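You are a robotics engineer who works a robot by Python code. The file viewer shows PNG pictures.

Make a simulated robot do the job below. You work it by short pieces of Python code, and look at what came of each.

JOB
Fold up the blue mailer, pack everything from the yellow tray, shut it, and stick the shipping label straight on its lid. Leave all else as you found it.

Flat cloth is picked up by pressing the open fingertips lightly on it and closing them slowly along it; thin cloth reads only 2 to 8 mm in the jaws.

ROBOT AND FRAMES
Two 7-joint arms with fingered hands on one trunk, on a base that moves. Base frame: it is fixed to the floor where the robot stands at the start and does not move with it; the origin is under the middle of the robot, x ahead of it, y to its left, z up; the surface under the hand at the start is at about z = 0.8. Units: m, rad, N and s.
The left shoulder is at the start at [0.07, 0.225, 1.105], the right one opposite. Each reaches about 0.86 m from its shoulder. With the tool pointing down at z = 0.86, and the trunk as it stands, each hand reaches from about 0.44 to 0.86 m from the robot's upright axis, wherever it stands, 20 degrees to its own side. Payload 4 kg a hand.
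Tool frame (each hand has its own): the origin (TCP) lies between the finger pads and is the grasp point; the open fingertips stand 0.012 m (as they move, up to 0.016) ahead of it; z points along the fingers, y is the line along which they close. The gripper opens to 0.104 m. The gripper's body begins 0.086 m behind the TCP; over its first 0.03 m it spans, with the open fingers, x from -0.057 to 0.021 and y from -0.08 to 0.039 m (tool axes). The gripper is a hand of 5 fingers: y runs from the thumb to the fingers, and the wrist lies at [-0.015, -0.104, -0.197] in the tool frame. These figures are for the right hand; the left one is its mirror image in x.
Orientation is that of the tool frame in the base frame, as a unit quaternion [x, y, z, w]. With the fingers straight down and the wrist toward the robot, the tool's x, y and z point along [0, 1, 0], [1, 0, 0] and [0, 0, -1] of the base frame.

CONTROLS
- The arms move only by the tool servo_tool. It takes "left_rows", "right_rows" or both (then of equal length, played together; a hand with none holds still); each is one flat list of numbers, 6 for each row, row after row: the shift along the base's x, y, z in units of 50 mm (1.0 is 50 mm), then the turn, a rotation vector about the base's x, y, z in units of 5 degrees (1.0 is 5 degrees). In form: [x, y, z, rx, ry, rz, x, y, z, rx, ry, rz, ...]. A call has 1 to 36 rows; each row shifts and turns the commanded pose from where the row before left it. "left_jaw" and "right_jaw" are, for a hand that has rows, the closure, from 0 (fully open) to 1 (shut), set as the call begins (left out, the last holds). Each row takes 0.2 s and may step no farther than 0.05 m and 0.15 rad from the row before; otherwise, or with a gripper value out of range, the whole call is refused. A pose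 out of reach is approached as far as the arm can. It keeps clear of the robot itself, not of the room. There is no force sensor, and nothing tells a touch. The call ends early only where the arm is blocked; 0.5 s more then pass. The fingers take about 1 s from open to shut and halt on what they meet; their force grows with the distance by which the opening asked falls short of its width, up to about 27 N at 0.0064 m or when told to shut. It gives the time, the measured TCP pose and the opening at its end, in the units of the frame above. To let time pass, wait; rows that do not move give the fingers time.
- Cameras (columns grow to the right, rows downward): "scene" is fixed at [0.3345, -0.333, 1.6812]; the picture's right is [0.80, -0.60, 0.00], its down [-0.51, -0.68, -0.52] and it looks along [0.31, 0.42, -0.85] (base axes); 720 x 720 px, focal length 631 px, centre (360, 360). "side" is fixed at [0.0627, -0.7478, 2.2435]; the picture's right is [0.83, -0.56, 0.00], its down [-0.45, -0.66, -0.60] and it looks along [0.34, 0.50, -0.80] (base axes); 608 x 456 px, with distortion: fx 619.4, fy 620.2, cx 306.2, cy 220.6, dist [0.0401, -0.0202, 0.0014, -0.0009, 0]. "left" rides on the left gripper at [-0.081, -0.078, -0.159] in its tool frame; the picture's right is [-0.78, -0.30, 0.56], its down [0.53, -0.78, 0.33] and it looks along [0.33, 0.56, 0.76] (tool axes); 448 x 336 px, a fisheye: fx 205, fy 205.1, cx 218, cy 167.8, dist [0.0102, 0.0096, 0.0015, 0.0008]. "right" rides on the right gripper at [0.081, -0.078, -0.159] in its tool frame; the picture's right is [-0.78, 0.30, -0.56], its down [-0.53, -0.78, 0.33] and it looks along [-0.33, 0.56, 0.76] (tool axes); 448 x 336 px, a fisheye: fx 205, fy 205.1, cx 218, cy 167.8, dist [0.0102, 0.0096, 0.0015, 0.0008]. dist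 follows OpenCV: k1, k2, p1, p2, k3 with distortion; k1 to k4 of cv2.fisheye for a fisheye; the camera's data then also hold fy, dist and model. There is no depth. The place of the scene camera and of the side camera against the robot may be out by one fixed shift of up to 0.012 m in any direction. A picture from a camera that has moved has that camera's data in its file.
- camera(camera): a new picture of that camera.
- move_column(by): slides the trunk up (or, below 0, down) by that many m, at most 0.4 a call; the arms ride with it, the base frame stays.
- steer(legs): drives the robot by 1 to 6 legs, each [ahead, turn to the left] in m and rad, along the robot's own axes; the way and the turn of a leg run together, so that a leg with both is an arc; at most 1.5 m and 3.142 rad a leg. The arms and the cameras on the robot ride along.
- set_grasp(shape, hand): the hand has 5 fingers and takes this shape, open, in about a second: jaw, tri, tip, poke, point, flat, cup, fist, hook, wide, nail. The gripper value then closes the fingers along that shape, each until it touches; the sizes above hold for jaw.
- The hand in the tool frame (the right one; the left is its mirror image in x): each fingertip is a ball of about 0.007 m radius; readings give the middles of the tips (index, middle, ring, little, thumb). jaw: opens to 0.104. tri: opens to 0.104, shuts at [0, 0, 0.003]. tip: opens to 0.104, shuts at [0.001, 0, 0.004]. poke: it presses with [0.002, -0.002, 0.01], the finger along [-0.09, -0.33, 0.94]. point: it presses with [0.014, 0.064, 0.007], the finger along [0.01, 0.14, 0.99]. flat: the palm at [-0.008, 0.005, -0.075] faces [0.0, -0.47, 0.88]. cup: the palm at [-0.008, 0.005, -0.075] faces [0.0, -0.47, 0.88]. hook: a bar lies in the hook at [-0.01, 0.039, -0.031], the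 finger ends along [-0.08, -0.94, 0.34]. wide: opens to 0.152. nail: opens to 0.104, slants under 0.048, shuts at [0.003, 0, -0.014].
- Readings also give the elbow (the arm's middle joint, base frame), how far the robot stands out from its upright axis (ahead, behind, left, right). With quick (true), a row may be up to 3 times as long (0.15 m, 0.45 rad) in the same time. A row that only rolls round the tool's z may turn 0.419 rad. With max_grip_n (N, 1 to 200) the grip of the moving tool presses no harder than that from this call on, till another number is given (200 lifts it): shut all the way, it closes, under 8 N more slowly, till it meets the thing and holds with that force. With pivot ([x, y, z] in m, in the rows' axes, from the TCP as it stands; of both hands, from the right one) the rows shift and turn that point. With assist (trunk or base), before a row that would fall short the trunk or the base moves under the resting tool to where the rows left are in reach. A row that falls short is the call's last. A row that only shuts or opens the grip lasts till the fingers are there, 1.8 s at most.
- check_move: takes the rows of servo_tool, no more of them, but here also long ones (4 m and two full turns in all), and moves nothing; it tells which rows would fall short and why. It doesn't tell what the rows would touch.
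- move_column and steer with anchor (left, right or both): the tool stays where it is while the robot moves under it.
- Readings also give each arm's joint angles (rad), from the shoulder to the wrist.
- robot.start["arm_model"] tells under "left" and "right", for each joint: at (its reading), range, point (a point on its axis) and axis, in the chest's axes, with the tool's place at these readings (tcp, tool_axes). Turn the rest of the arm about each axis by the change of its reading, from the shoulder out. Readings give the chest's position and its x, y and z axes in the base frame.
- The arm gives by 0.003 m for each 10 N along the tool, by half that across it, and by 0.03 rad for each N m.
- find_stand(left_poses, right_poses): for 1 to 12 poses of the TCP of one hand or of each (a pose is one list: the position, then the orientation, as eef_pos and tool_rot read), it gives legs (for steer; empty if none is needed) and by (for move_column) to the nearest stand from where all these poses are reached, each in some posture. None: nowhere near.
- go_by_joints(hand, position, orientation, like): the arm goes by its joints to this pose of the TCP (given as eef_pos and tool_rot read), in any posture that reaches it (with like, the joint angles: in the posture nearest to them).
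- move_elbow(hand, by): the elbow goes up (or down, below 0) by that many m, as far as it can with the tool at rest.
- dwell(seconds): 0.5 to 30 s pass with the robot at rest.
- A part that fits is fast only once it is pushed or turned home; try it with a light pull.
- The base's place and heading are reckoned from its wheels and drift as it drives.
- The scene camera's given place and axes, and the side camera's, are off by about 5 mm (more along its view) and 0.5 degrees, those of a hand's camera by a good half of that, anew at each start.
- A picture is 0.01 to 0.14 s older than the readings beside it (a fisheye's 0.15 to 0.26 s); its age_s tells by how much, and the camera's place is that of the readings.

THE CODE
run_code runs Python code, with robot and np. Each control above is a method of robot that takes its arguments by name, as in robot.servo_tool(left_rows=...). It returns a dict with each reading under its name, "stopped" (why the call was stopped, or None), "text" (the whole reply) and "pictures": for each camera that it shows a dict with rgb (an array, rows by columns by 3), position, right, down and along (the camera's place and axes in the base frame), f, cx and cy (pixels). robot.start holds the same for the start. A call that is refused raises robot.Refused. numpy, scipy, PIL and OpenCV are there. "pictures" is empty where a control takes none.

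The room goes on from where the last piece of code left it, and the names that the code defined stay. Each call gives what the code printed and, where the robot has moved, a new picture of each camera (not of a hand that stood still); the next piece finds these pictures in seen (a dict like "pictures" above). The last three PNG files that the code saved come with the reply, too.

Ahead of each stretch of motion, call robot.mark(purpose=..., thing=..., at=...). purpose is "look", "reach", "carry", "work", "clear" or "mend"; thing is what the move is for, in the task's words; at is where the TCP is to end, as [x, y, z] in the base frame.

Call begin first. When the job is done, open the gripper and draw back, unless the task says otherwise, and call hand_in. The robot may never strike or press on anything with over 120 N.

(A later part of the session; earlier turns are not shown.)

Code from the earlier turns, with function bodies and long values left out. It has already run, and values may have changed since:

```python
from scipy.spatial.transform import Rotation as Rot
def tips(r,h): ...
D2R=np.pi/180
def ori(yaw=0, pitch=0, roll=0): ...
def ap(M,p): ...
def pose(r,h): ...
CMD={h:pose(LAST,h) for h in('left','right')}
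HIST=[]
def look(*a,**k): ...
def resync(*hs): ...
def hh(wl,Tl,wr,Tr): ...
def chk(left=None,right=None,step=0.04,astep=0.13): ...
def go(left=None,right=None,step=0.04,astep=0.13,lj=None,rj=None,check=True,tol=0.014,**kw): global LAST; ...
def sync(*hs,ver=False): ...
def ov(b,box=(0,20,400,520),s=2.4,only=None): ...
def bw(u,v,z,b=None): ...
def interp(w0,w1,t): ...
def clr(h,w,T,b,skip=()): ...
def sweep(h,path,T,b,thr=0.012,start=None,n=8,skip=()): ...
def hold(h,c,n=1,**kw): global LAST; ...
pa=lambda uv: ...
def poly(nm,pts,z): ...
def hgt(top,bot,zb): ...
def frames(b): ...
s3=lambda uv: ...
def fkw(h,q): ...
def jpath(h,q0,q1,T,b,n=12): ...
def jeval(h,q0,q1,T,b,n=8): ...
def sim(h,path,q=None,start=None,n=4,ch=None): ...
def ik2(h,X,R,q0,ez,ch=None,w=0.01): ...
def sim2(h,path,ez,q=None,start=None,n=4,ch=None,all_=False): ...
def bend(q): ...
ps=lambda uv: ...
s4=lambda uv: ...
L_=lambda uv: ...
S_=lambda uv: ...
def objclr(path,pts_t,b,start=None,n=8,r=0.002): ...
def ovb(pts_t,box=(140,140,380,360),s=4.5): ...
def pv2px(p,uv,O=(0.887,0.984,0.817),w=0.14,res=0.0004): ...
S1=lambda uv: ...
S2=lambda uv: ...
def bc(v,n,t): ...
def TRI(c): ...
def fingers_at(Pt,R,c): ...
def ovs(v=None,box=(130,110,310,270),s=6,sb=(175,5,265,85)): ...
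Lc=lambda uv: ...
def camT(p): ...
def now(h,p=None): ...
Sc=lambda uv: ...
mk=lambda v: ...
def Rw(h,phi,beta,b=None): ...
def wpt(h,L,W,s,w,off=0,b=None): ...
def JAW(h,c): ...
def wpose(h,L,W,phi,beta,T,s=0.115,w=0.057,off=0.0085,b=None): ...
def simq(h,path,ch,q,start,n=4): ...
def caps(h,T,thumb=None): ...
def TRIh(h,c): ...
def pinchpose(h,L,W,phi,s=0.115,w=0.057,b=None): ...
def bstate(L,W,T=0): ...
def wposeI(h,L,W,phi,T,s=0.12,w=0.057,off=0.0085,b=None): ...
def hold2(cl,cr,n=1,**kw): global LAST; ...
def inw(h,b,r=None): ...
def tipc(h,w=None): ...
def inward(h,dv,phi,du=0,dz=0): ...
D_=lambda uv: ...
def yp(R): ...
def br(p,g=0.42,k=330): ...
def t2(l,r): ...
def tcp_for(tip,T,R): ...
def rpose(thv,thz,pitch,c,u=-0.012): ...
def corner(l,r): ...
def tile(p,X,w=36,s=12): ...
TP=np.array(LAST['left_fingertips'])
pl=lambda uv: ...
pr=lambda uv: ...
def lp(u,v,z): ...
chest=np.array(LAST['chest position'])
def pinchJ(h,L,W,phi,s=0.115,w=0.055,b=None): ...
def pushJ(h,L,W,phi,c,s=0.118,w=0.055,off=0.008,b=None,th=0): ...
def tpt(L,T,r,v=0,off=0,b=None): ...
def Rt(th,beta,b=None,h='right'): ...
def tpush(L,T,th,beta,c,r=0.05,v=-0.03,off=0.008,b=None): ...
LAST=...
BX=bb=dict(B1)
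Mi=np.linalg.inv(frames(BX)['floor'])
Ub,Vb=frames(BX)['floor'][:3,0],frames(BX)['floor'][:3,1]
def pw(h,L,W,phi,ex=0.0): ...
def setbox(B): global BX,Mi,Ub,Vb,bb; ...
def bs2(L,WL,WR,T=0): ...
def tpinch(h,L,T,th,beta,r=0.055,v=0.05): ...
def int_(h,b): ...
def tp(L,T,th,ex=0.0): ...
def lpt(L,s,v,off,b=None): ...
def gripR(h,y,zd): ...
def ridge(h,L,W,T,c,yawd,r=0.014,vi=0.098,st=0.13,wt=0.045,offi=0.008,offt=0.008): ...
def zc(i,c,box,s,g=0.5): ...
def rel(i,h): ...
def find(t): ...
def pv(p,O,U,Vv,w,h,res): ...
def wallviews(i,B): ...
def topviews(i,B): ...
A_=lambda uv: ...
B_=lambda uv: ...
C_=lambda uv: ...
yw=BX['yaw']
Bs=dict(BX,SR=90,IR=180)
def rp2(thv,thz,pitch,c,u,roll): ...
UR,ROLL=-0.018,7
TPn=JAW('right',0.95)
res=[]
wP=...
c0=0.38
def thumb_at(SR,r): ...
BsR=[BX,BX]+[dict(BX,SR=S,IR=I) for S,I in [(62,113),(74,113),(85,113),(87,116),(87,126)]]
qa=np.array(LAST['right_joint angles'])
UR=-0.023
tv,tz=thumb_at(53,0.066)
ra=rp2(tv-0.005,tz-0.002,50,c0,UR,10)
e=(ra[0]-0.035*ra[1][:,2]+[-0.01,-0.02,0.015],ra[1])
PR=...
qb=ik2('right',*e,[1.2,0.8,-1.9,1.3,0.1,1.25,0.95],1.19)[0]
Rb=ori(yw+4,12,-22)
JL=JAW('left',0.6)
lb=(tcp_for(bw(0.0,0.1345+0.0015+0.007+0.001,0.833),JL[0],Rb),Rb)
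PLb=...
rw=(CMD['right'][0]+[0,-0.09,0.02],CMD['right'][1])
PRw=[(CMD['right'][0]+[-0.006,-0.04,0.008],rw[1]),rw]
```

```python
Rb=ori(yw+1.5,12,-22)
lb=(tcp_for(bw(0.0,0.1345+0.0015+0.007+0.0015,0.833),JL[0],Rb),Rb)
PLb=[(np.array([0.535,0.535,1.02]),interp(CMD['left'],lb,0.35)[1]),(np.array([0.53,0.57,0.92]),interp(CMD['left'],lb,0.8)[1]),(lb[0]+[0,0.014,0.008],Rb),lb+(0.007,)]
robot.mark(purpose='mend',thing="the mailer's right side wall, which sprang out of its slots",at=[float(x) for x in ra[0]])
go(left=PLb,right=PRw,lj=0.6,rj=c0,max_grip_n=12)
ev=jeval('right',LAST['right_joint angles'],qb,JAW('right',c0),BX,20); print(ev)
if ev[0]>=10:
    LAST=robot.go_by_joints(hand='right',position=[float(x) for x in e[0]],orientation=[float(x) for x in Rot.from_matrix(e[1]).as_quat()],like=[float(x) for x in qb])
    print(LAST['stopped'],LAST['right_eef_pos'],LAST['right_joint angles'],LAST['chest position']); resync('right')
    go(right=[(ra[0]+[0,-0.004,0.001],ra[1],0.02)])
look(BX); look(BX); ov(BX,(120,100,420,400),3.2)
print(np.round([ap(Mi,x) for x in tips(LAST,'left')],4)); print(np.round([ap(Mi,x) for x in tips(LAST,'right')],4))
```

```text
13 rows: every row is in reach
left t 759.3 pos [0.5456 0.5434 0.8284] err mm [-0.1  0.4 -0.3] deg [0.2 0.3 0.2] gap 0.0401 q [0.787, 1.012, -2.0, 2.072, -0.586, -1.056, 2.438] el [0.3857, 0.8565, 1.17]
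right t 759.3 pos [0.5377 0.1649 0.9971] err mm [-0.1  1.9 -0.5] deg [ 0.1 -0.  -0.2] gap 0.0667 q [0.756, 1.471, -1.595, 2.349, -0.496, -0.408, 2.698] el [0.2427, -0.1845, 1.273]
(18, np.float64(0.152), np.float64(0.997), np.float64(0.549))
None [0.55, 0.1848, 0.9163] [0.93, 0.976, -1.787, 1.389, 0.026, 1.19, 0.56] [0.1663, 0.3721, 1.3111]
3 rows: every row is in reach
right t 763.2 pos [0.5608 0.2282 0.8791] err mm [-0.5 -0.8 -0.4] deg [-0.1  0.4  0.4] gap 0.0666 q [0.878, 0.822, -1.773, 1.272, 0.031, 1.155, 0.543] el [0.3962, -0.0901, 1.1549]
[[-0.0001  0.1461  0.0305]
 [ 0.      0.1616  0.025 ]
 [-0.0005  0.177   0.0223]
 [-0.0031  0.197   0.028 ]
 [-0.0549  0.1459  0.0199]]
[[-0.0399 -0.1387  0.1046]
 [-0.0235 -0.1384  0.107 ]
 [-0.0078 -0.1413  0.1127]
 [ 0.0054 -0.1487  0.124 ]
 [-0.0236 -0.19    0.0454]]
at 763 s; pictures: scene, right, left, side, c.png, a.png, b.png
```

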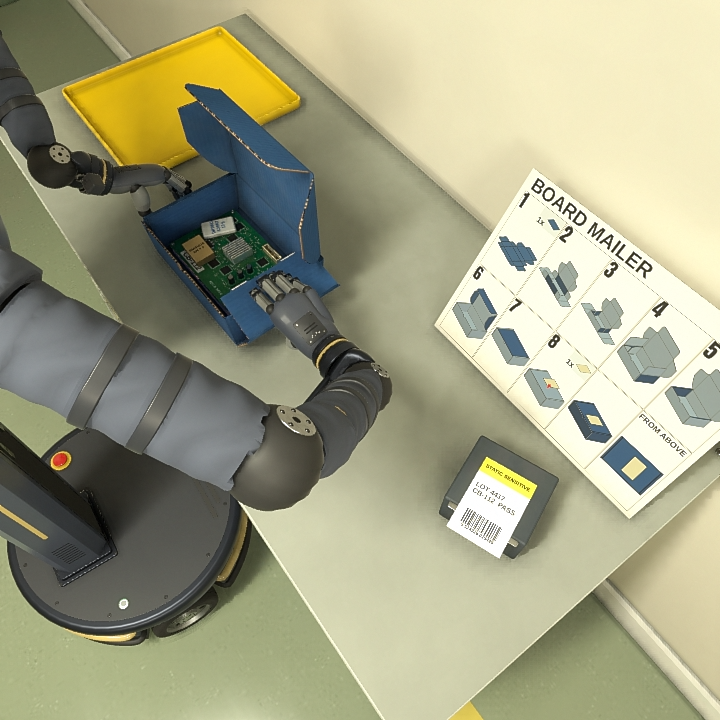

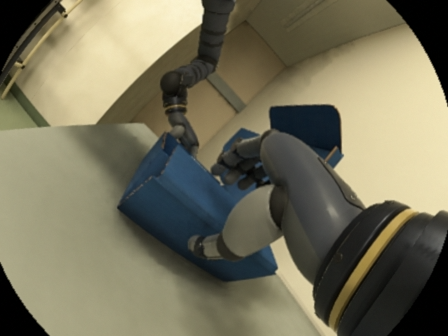

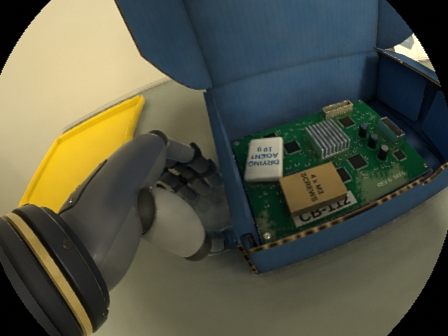

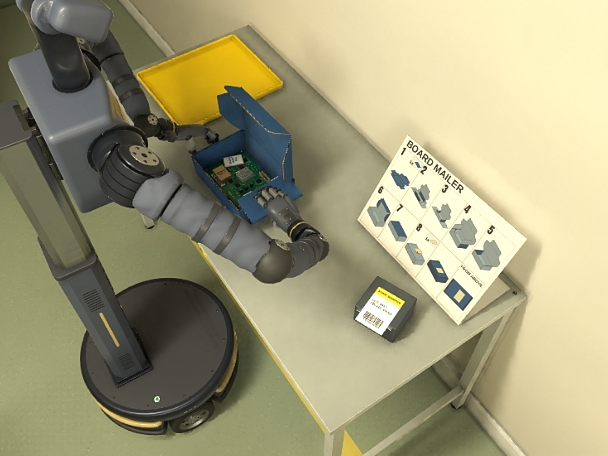

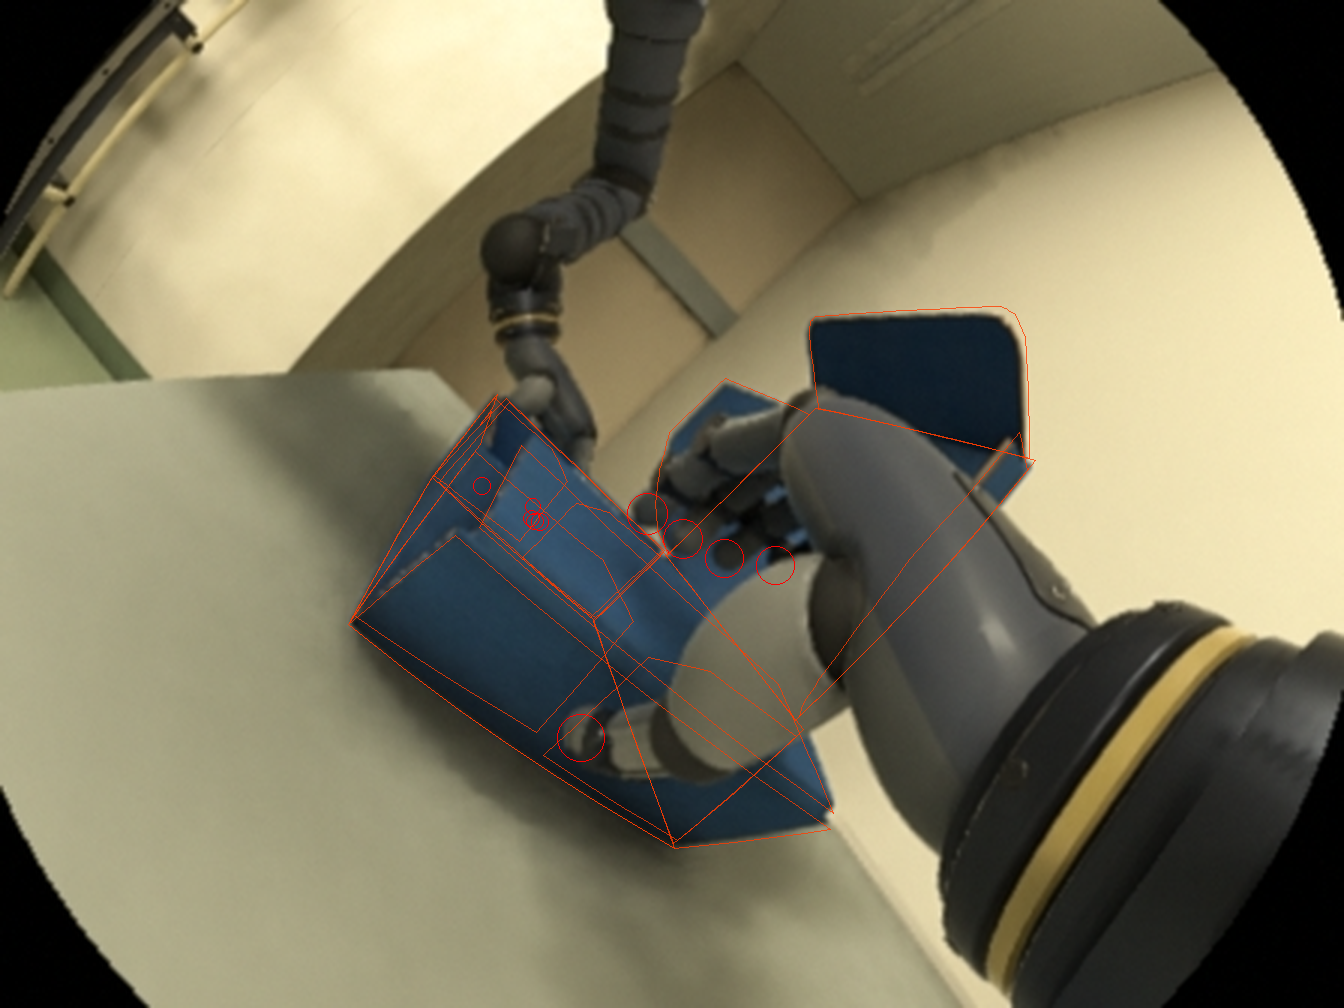

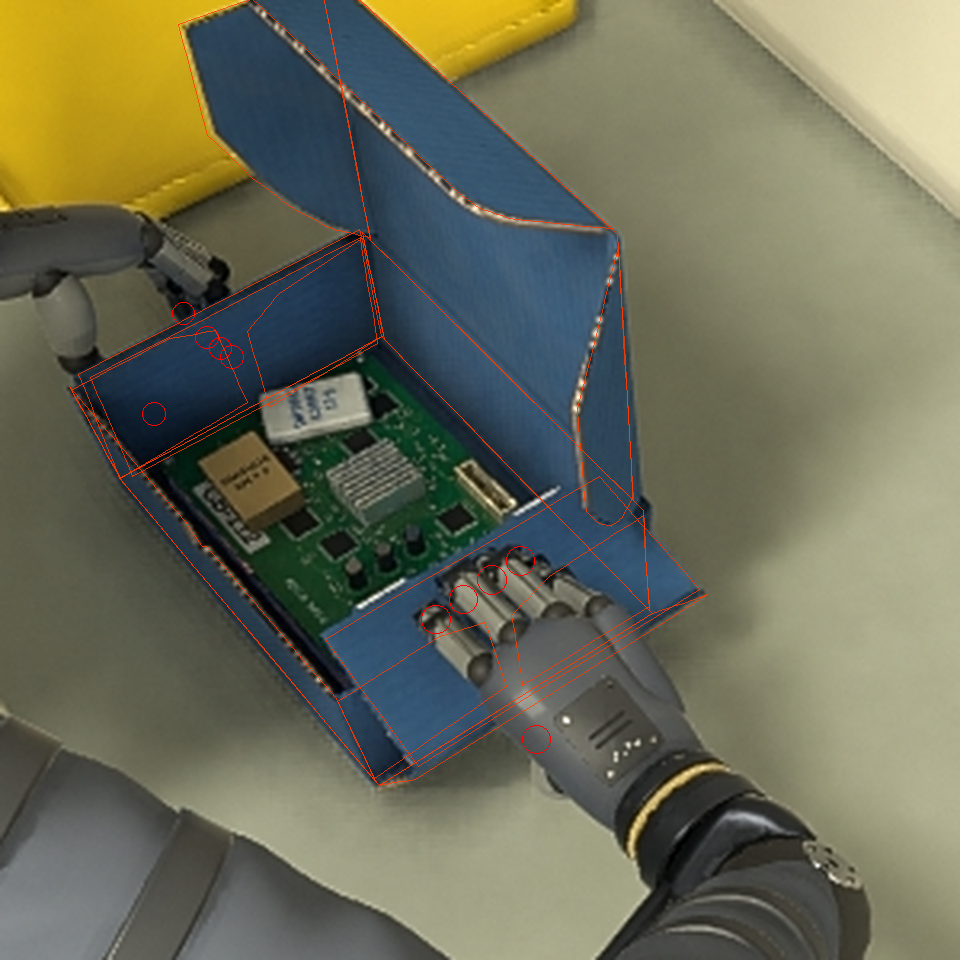

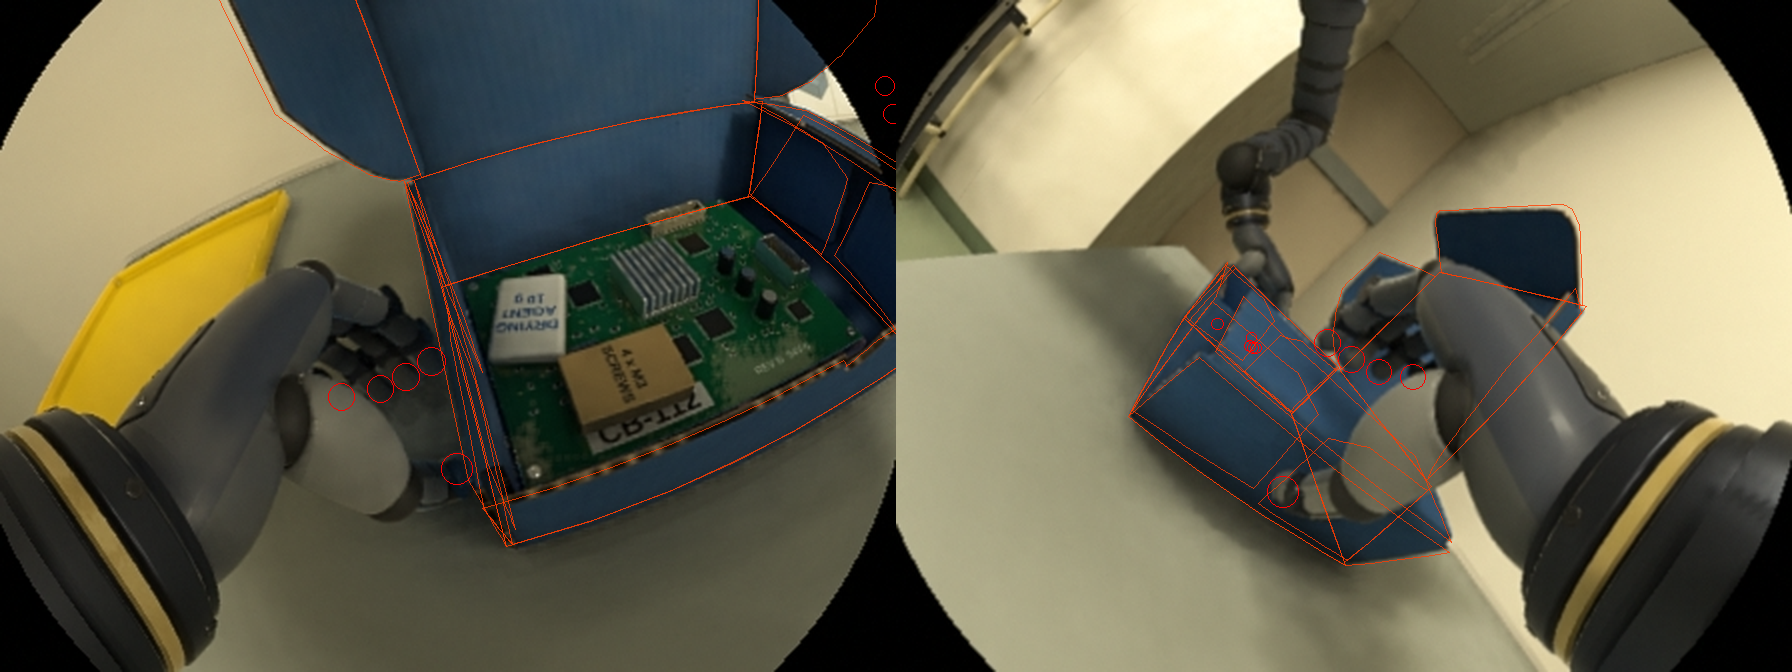

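```python
PR2=[(w[0]+0.0025*Vb,w[1]) for w in PR]
go(right=PR2,step=0.015,astep=0.11)
b=dict(BX,y=BX['y']+0.0025,SR=87,IR=126); look(b); look(b); ov(b,(120,100,420,400),3.2)
print(np.round([ap(Mi,x) for x in tips(LAST,'right')],4))
```

```text
10 rows: every row is in reach
right t 765.7 pos [0.5635 0.2912 0.8551] err mm [ 0.1 -0.6 -0.9] deg [0.1 0.4 0.3] gap 0.0644 q [1.504, 0.529, -2.414, 1.745, -0.225, 0.161, 1.243] el [0.506, -0.0267, 1.275]
[[-0.0295 -0.0643  0.0538]
 [-0.0128 -0.0645  0.055 ]
 [ 0.0033 -0.0645  0.0603]
 [ 0.0173 -0.0636  0.0729]
 [-0.0226 -0.1437  0.0464]]
at 766 s; pictures: scene, right, side, c.png, a.png, b.png
```

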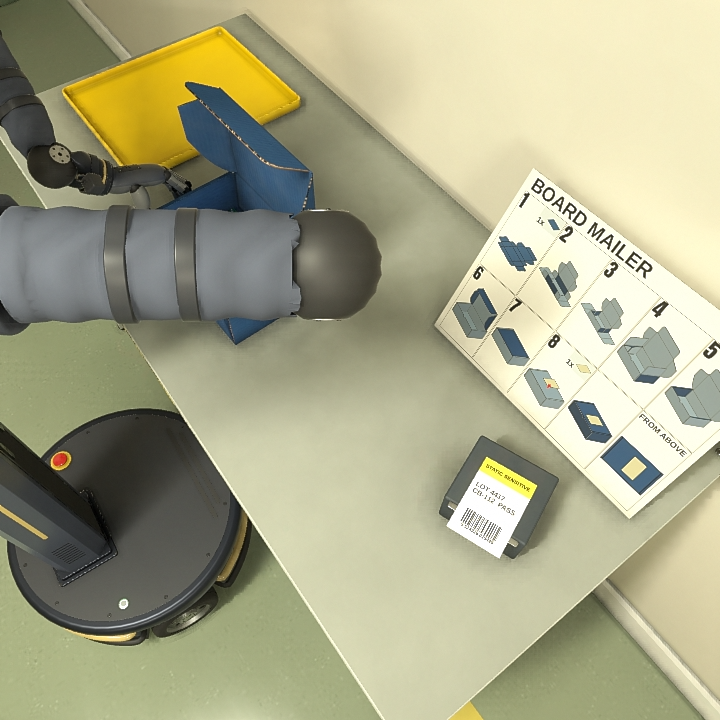

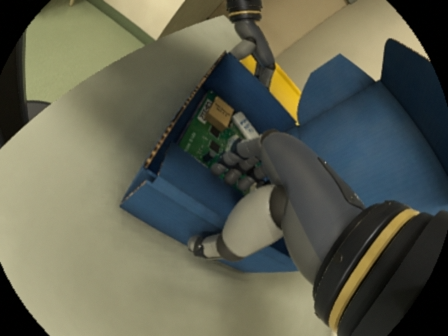

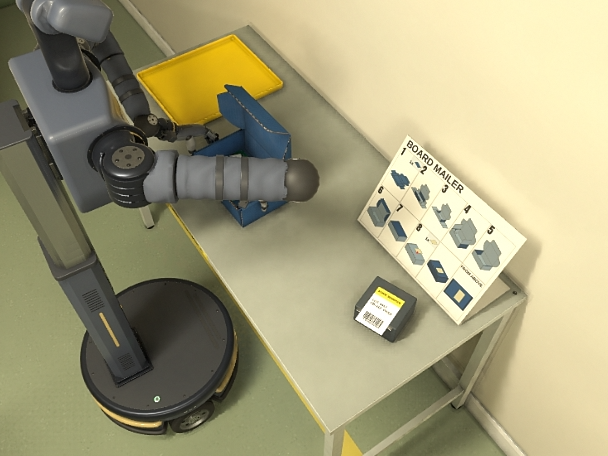

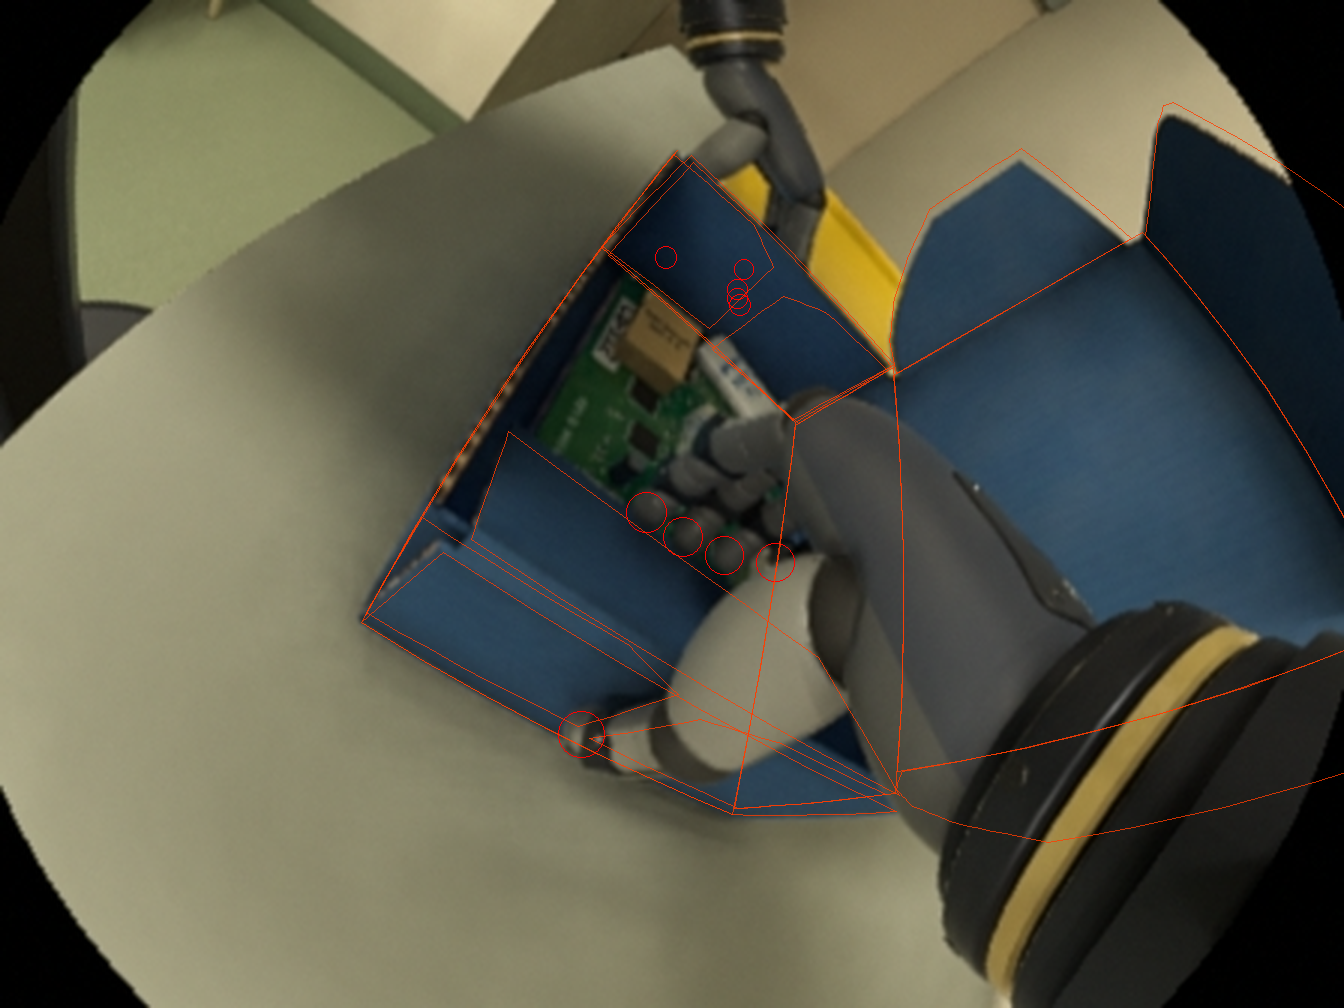

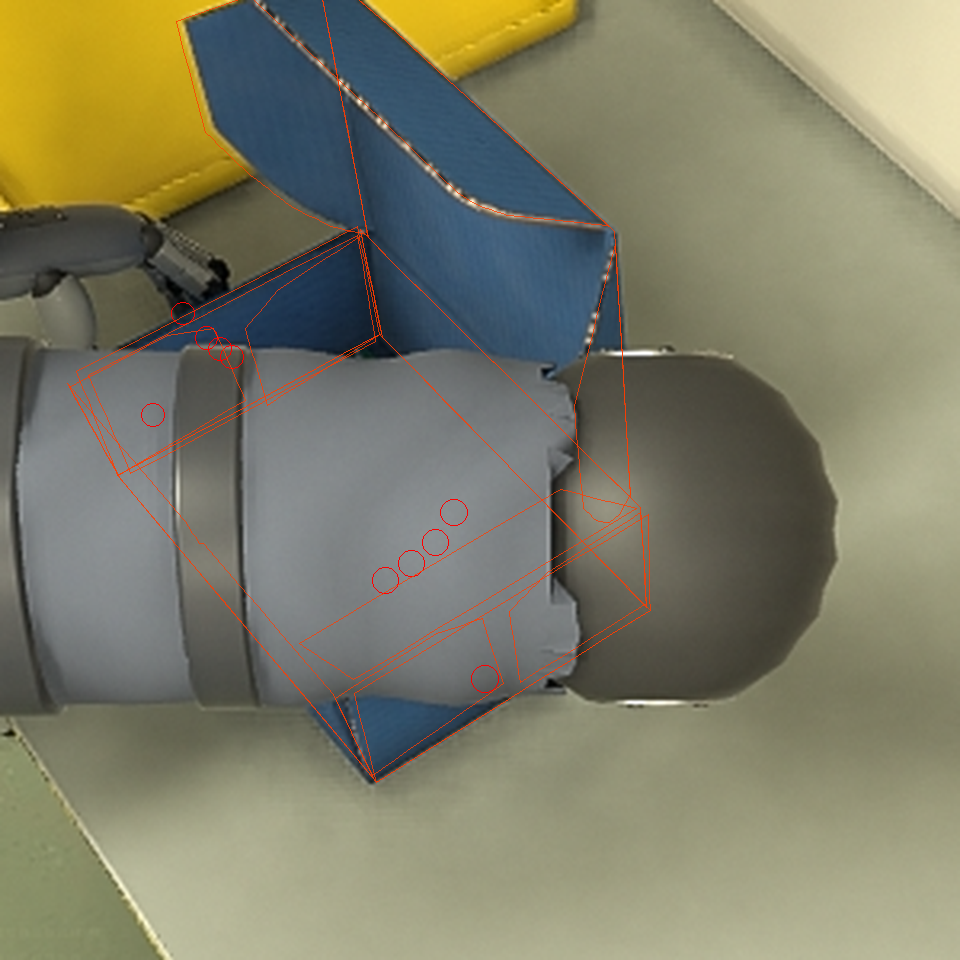

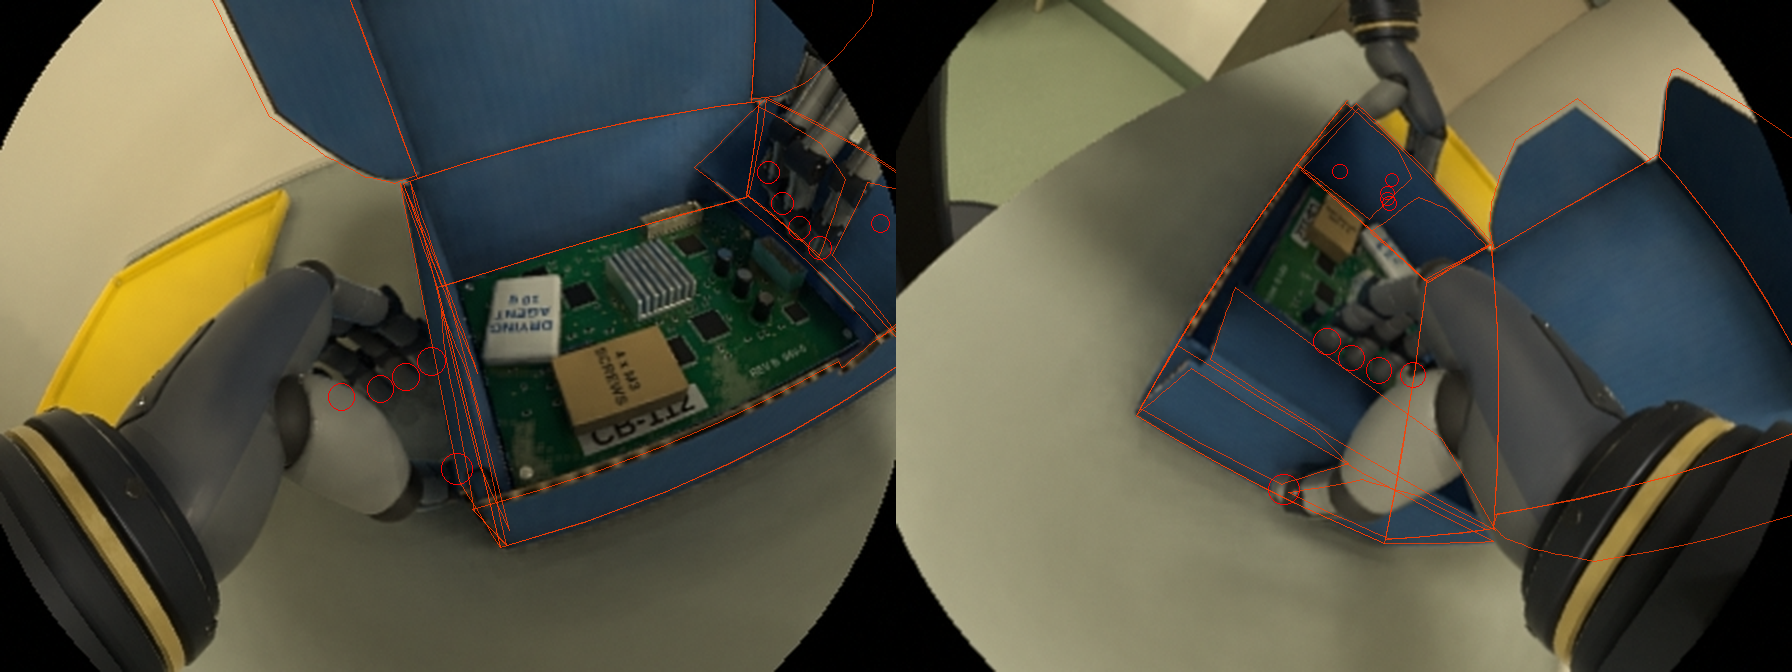

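```python
setbox(dict(BX,y=BX['y']+0.0025))
w1=rp2(-0.147,0.842,4,0.66,UR,3); w2=rp2(-0.1425,0.831,2.5,0.95,UR,2)
w2=(w2[0]-0.002*Vb,w2[1])
sweep('right',[w1],JAW('right',0.66),dict(BX,SR=87,IR=146),0.016); sweep('right',[w2],JAW('right',0.95),dict(BX,SR=90,IR=180),0.016,start=w1)
go(right=[w1+(0.007,)],rj=0.66,max_grip_n=14)
print(LAST['right_fingertips'])
go(right=[w2+(0.005,)],rj=1.0,max_grip_n=14,check=False)
hold('right',1.0,1)
b=dict(BX,SR=90,IR=178); look(b); ov(b,(120,100,420,400),3.2)
print(np.round([ap(Mi,x) for x in tips(LAST,'right')],4))
```

```text
r 0 [0.565 0.276 0.846] WR:palm 10i@1.0 | EFR:tht -6o@0.1 | SR:tht -8o@0.4 | IR:f0 -5o@1.0
r 0 [0.565 0.264 0.834] WR:palm 10i@0.1 | EFR:tht -6o@0.1 | EBR:f2 0i@1.0 | SR:tht -7o@0.2 | IR:f0 -4o@1.0
3 rows: every row is in reach
right t 766.8 pos [0.565  0.2759 0.8461] err mm [ 0.4 -0.2 -0.3] deg [0.2 0.  0.4] gap 0.0446 q [1.511, 0.524, -2.447, 1.724, -0.225, 0.175, 1.244] el [0.5079, -0.0218, 1.2748]
[[0.0063, 0.0302, 0.0039], [-0.0116, 0.0286, 0.0037], [-0.0278, 0.0258, -0.0004], [-0.0421, 0.0285, -0.0123], [0.0, -0.0287, 0.003]]
right t 768.5 pos [0.5663 0.2649 0.8362] err mm [1.  1.3 1.8] deg [0.3 0.2 0.4] gap 0.0162 q [1.503, 0.515, -2.466, 1.689, -0.222, 0.199, 1.25] el [0.5084, -0.0221, 1.2756]
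t 769.0 None [0.5651, 0.2656, 0.836] 0.0129 [[0.0055, 0.0099, 0.003], [-0.0111, 0.0104, 0.0031], [-0.0265, 0.0098, -0.0003], [-0.043, 0.0104, -0.0126], [-0.0008, -0.01, 0.0012]]
[[-0.0288 -0.1221  0.0323]
 [-0.0122 -0.1214  0.0327]
 [ 0.0031 -0.1221  0.0366]
 [ 0.0192 -0.1219  0.0494]
 [-0.0223 -0.142   0.0334]]
at 769 s; pictures: scene, right, side, c.png, a.png, b.png
```

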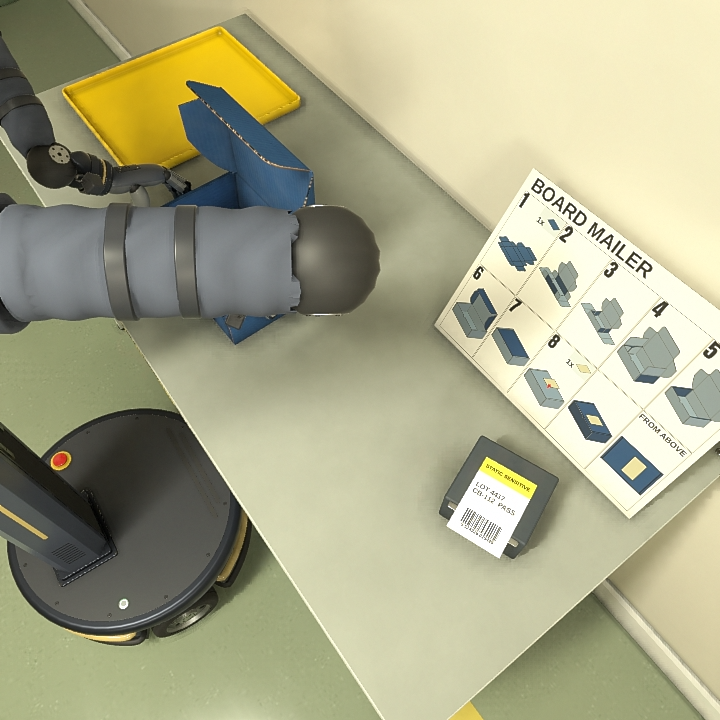

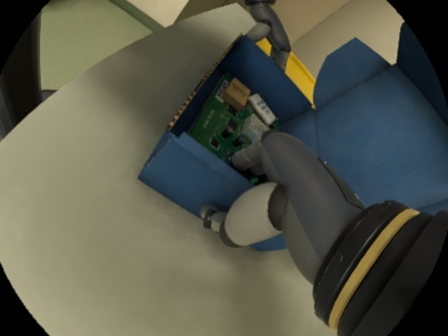

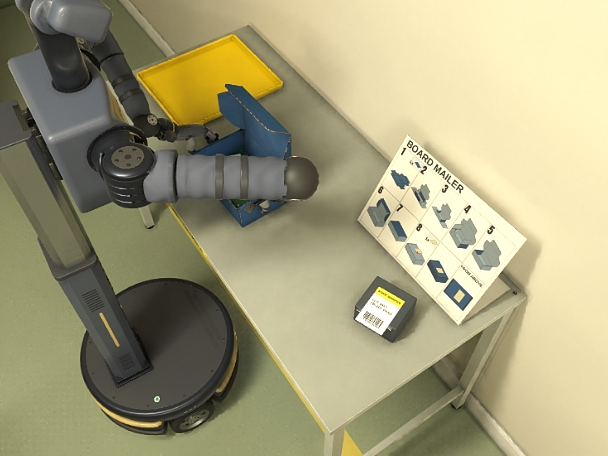

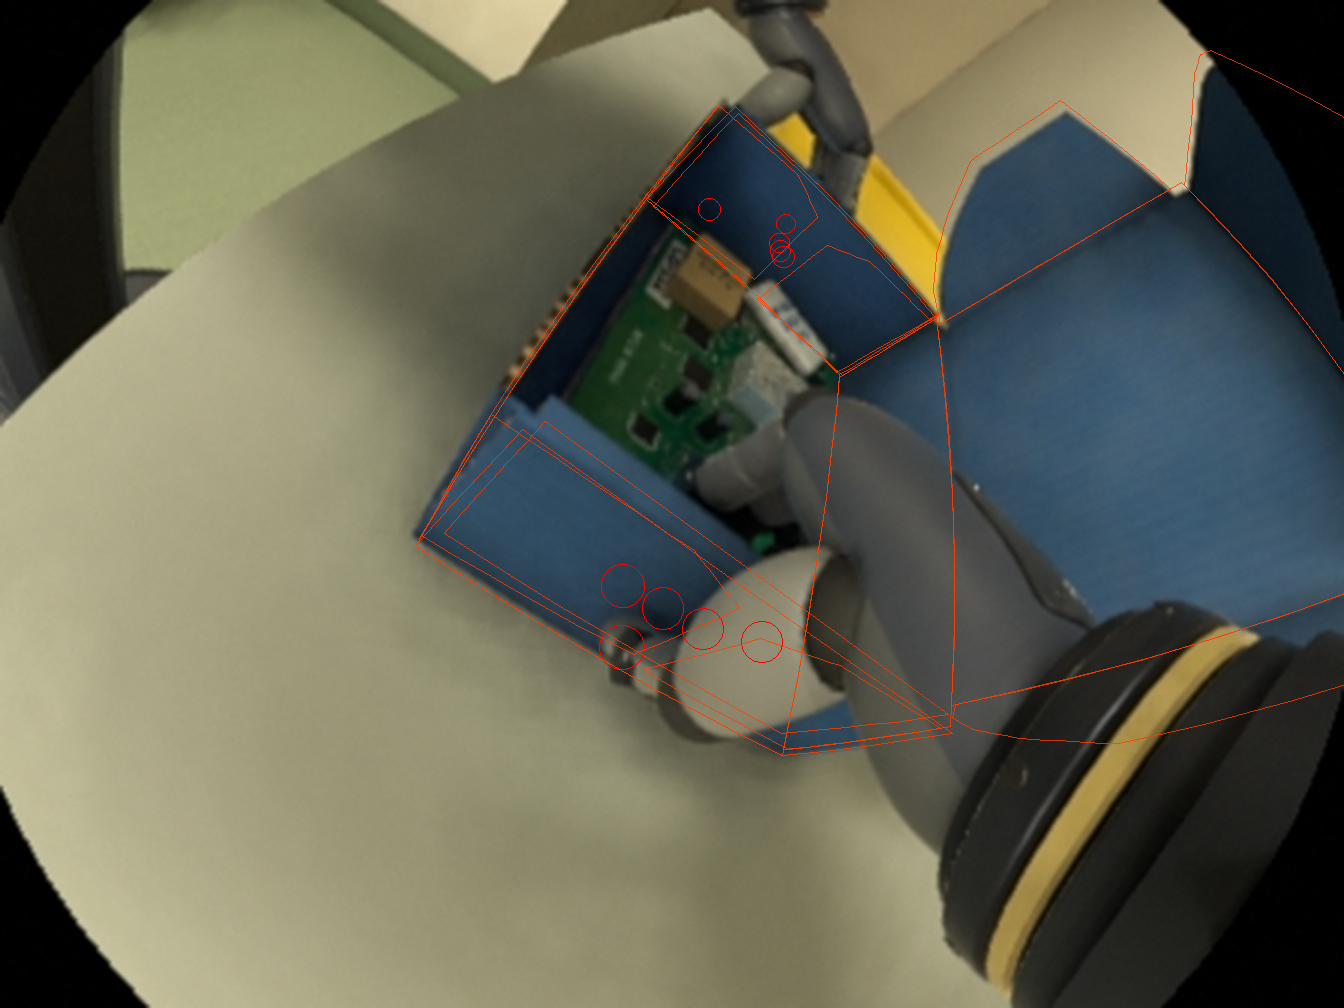

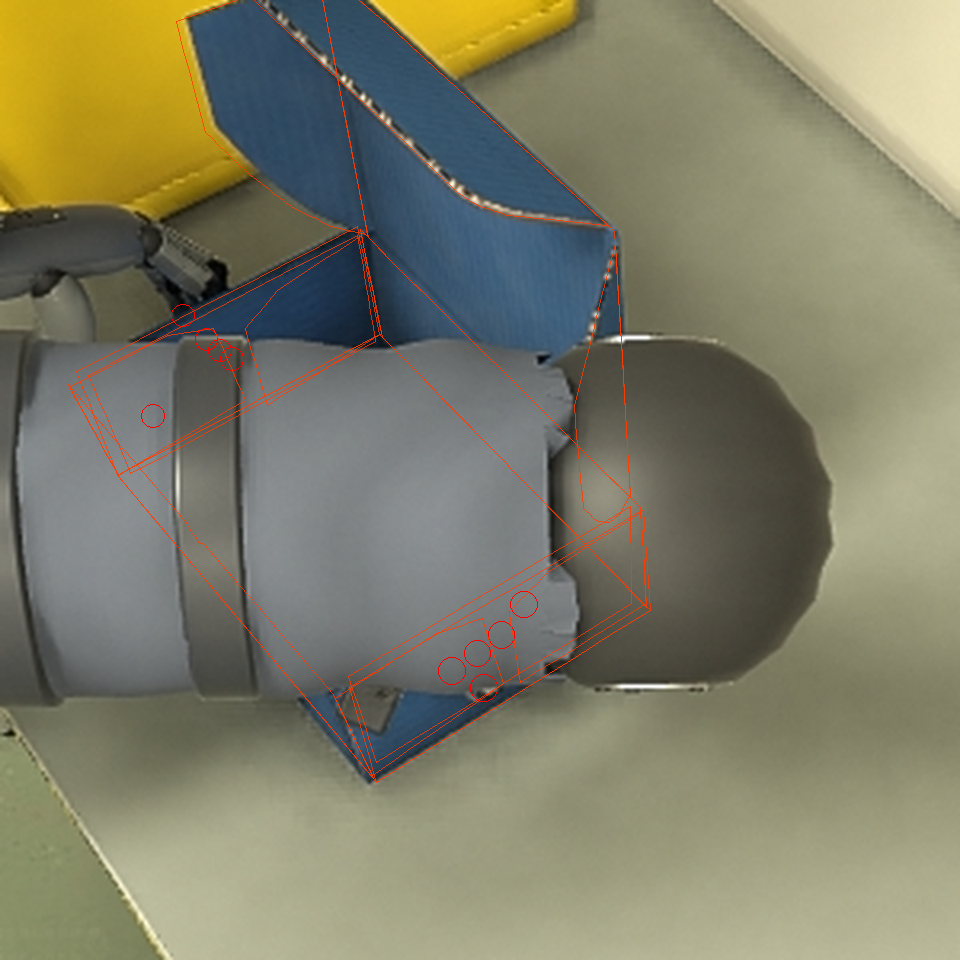

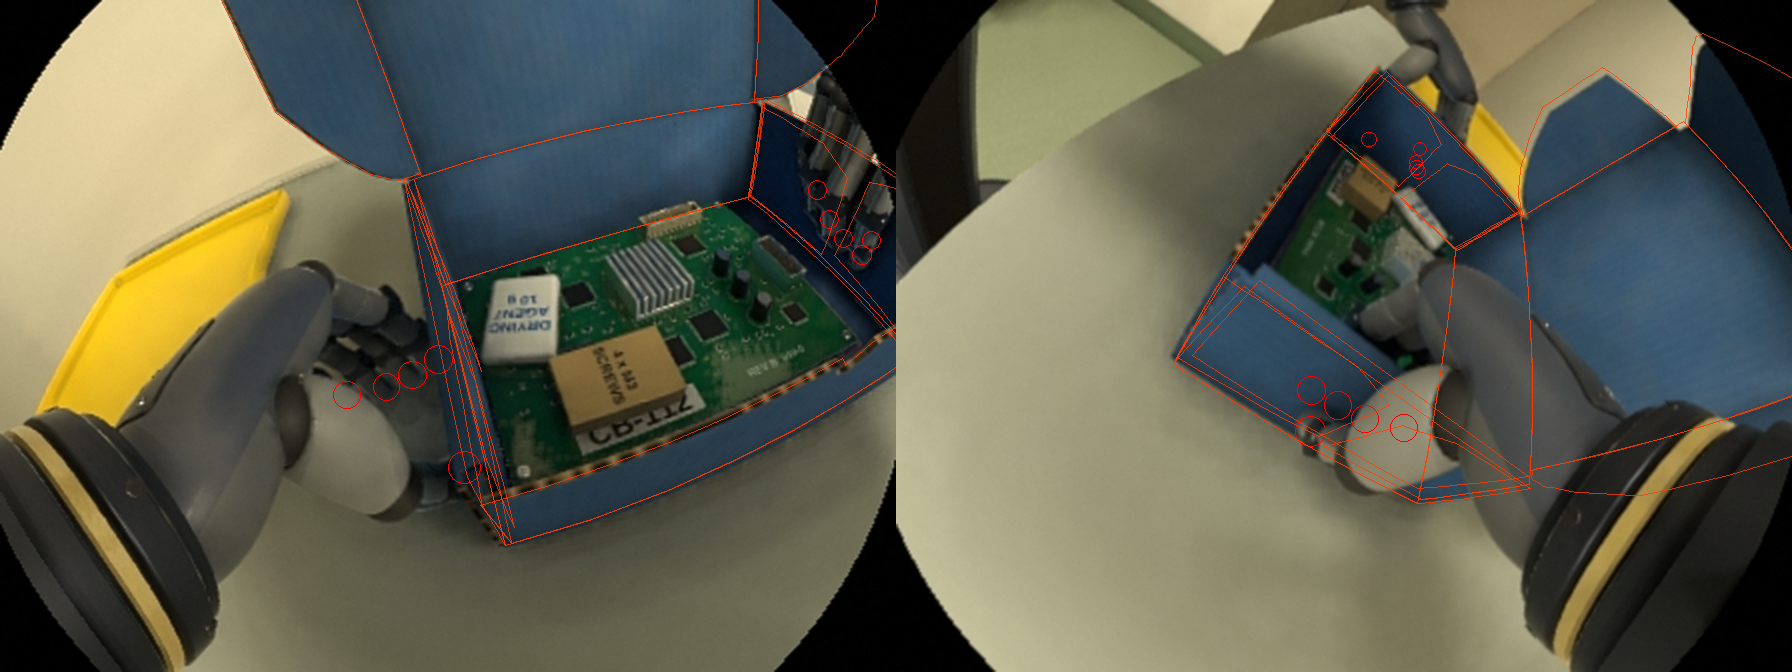

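```python
Rp=ori(-62,25,6); Xp=tcp_for(bw(-0.076,-0.126,0.897),TP[0],Rp)
X,R=CMD['left']
a0=(X+0.010*Vb+[0,0,0.02],R,0.015); a1=(X+0.004*Vb+[-0.012,0,0.095],interp(CMD['left'],(Xp,Rp),0.2)[1]); a2=(bw(-0.07,0.04,0.94),interp(CMD['left'],(Xp,Rp),0.6)[1])
a3=(Xp+0.03*Vb+[0,0,0.018],Rp); a4=(Xp+0.003*Vb+[0,0,0.010],Rp,0.015)
Bs=dict(BX,SR=90,IR=180)
sweep('left',[a0,a1,a2],JAW('left',0.6),Bs,0.02); sweep('left',[a3,a4],TP,Bs,0.02,start=a2)
wr=pose(LAST,'right'); TRn=np.array(LAST['right_fingertips'])
print([hh(w,TP,wr,TRn) for w in(a2,a3,a4,(Xp,Rp))], hh(a2,JAW('left',0),wr,TRn))
for q,er,el in simq('left',[a0,a1,a2,a3,a4],chest,LAST['left_joint angles'],CMD['left']): print(np.round(q,2),round(er*1e3,1),np.round(el,2))
chk(left=[a0,a1,a2,a3,a4])
```

```text
l 0 [0.545 0.553 0.849] floor:tht 16i@0.1 | F:th 19i@0.1 | EFL:tht 5o@0.1 | EBL:f0 12o@0.1 | SL:tht 1o@0.1 | IL:tht 7i@0.1 | table:tht 17@0.1
l 1 [0.533 0.547 0.924] WL:f1 14i@0.9 | EFL:f0 14o@0.2 | EBL:f0 19o@0.2 | SL:f0 6o@0.5 | IL:f0 12i@0.5
l 2 [0.509 0.435 0.94 ] WL:f2 18i@0.1
l 0 [0.511 0.301 0.918] 
l 1 [0.512 0.274 0.91 ] EFR:f0 20i@1.0 | SR:f0 16i@1.0 | IR:f0 14o@1.0
['f0-palm 130', 'f0-palm 21', 'f2-palm 17', 'f2-palm 8'] f0-palm 98
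[ 0.82  1.08 -2.    2.14 -0.58 -1.03  2.42] 0.0 [0.38 0.87 1.19]
[ 0.95  1.26 -2.04  2.35 -0.61 -0.91  2.17] 0.0 [0.35 0.9  1.23]
[ 1.02  0.98 -2.1   2.38 -0.61 -0.93  1.79] 0.0 [0.42 0.85 1.2 ]
[ 1.14  0.52 -2.13  2.14 -0.45 -0.83  1.52] 0.0 [0.52 0.73 1.18]
[ 1.12  0.43 -2.11  2.07 -0.42 -0.85  1.52] 0.0 [0.52 0.7  1.17]
14 rows: every row is in reach
at 769 s; pictures: scene, side
```

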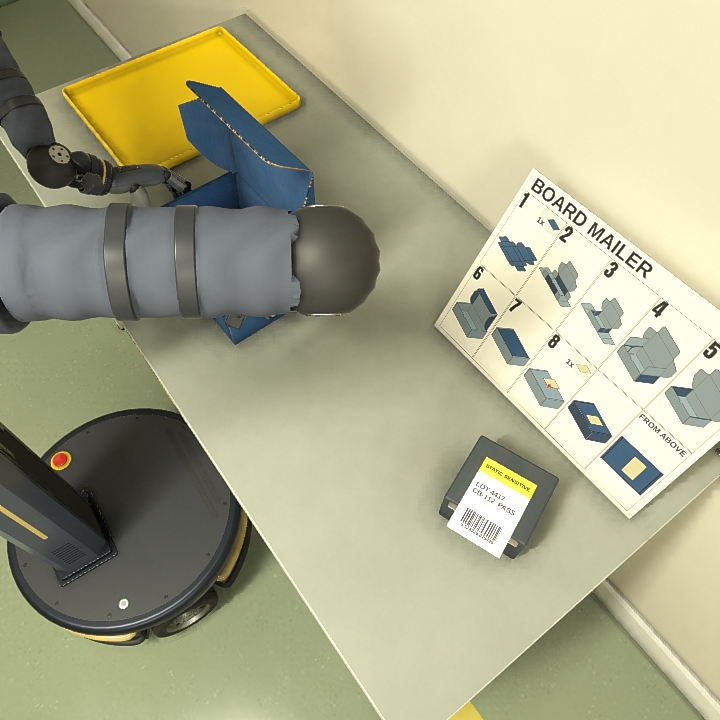

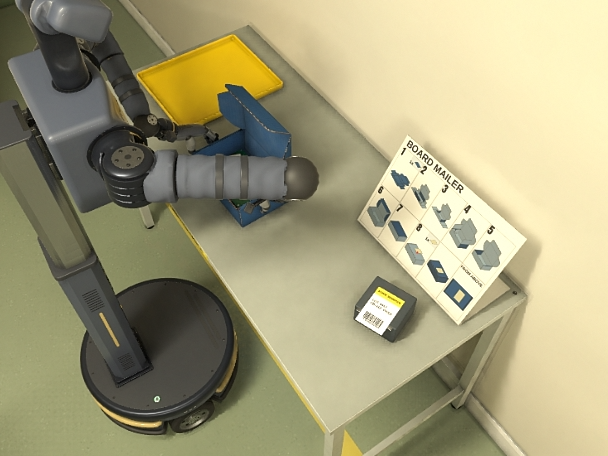

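```python
a0=(X+0.013*Vb+[0,0,0.018],R,0.015); a1=(X+0.013*Vb+[-0.015,0,0.095],a1[1])
robot.mark(purpose='mend',thing='top of the right side wall (seat its tabs)',at=[float(x) for x in Xp])
go(left=[a0,a1,a2],lj=0.85)
LAST=robot.set_grasp(shape='poke',hand='left'); print(LAST['left_fingertips'],LAST['right_fingertips']); sync('left')
TPn_=np.array(LAST['left_fingertips'])
if np.abs(TPn_-TP).max()<0.012:
    go(left=[a3,a4],step=0.035)
look(Bs); look(Bs); ov(Bs,(120,100,420,400),3.2)
print(np.round(ap(Mi,tips(LAST,'left')[0]),4))
```

```text
8 rows: every row is in reach
left t 771.7 pos [0.5117 0.4323 0.9382] err mm [ 2.2 -2.7 -1.8] deg [ 0.3 -0.1  0.1] gap 0.0158 q [1.002, 0.967, -2.073, 2.37, -0.595, -0.937, 1.77] el [0.4211, 0.8453, 1.1938]
[[-0.0014, 0.0038, 0.0039], [0.0093, -0.0029, -0.042], [0.025, -0.0069, -0.0528], [0.0381, -0.009, -0.0552], [-0.0111, 0.0013, -0.0382]] [[0.0061, 0.0091, 0.0039], [-0.0109, 0.0085, 0.0033], [-0.0271, 0.0099, 0.0], [-0.0425, 0.0097, -0.0138], [0.0, -0.0103, 0.0012]]
6 rows: every row is in reach
left t 775.1 pos [0.5146 0.2751 0.9121] err mm [2.2 1.  2.4] deg [ 0.3 -0.2  0.5] gap 0.0 q [1.117, 0.433, -2.096, 2.075, -0.396, -0.853, 1.492] el [0.5226, 0.7017, 1.1678]
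[-0.0742 -0.1223  0.109 ]
at 775 s; pictures: scene, left, side, c.png, a.png, b.png
```

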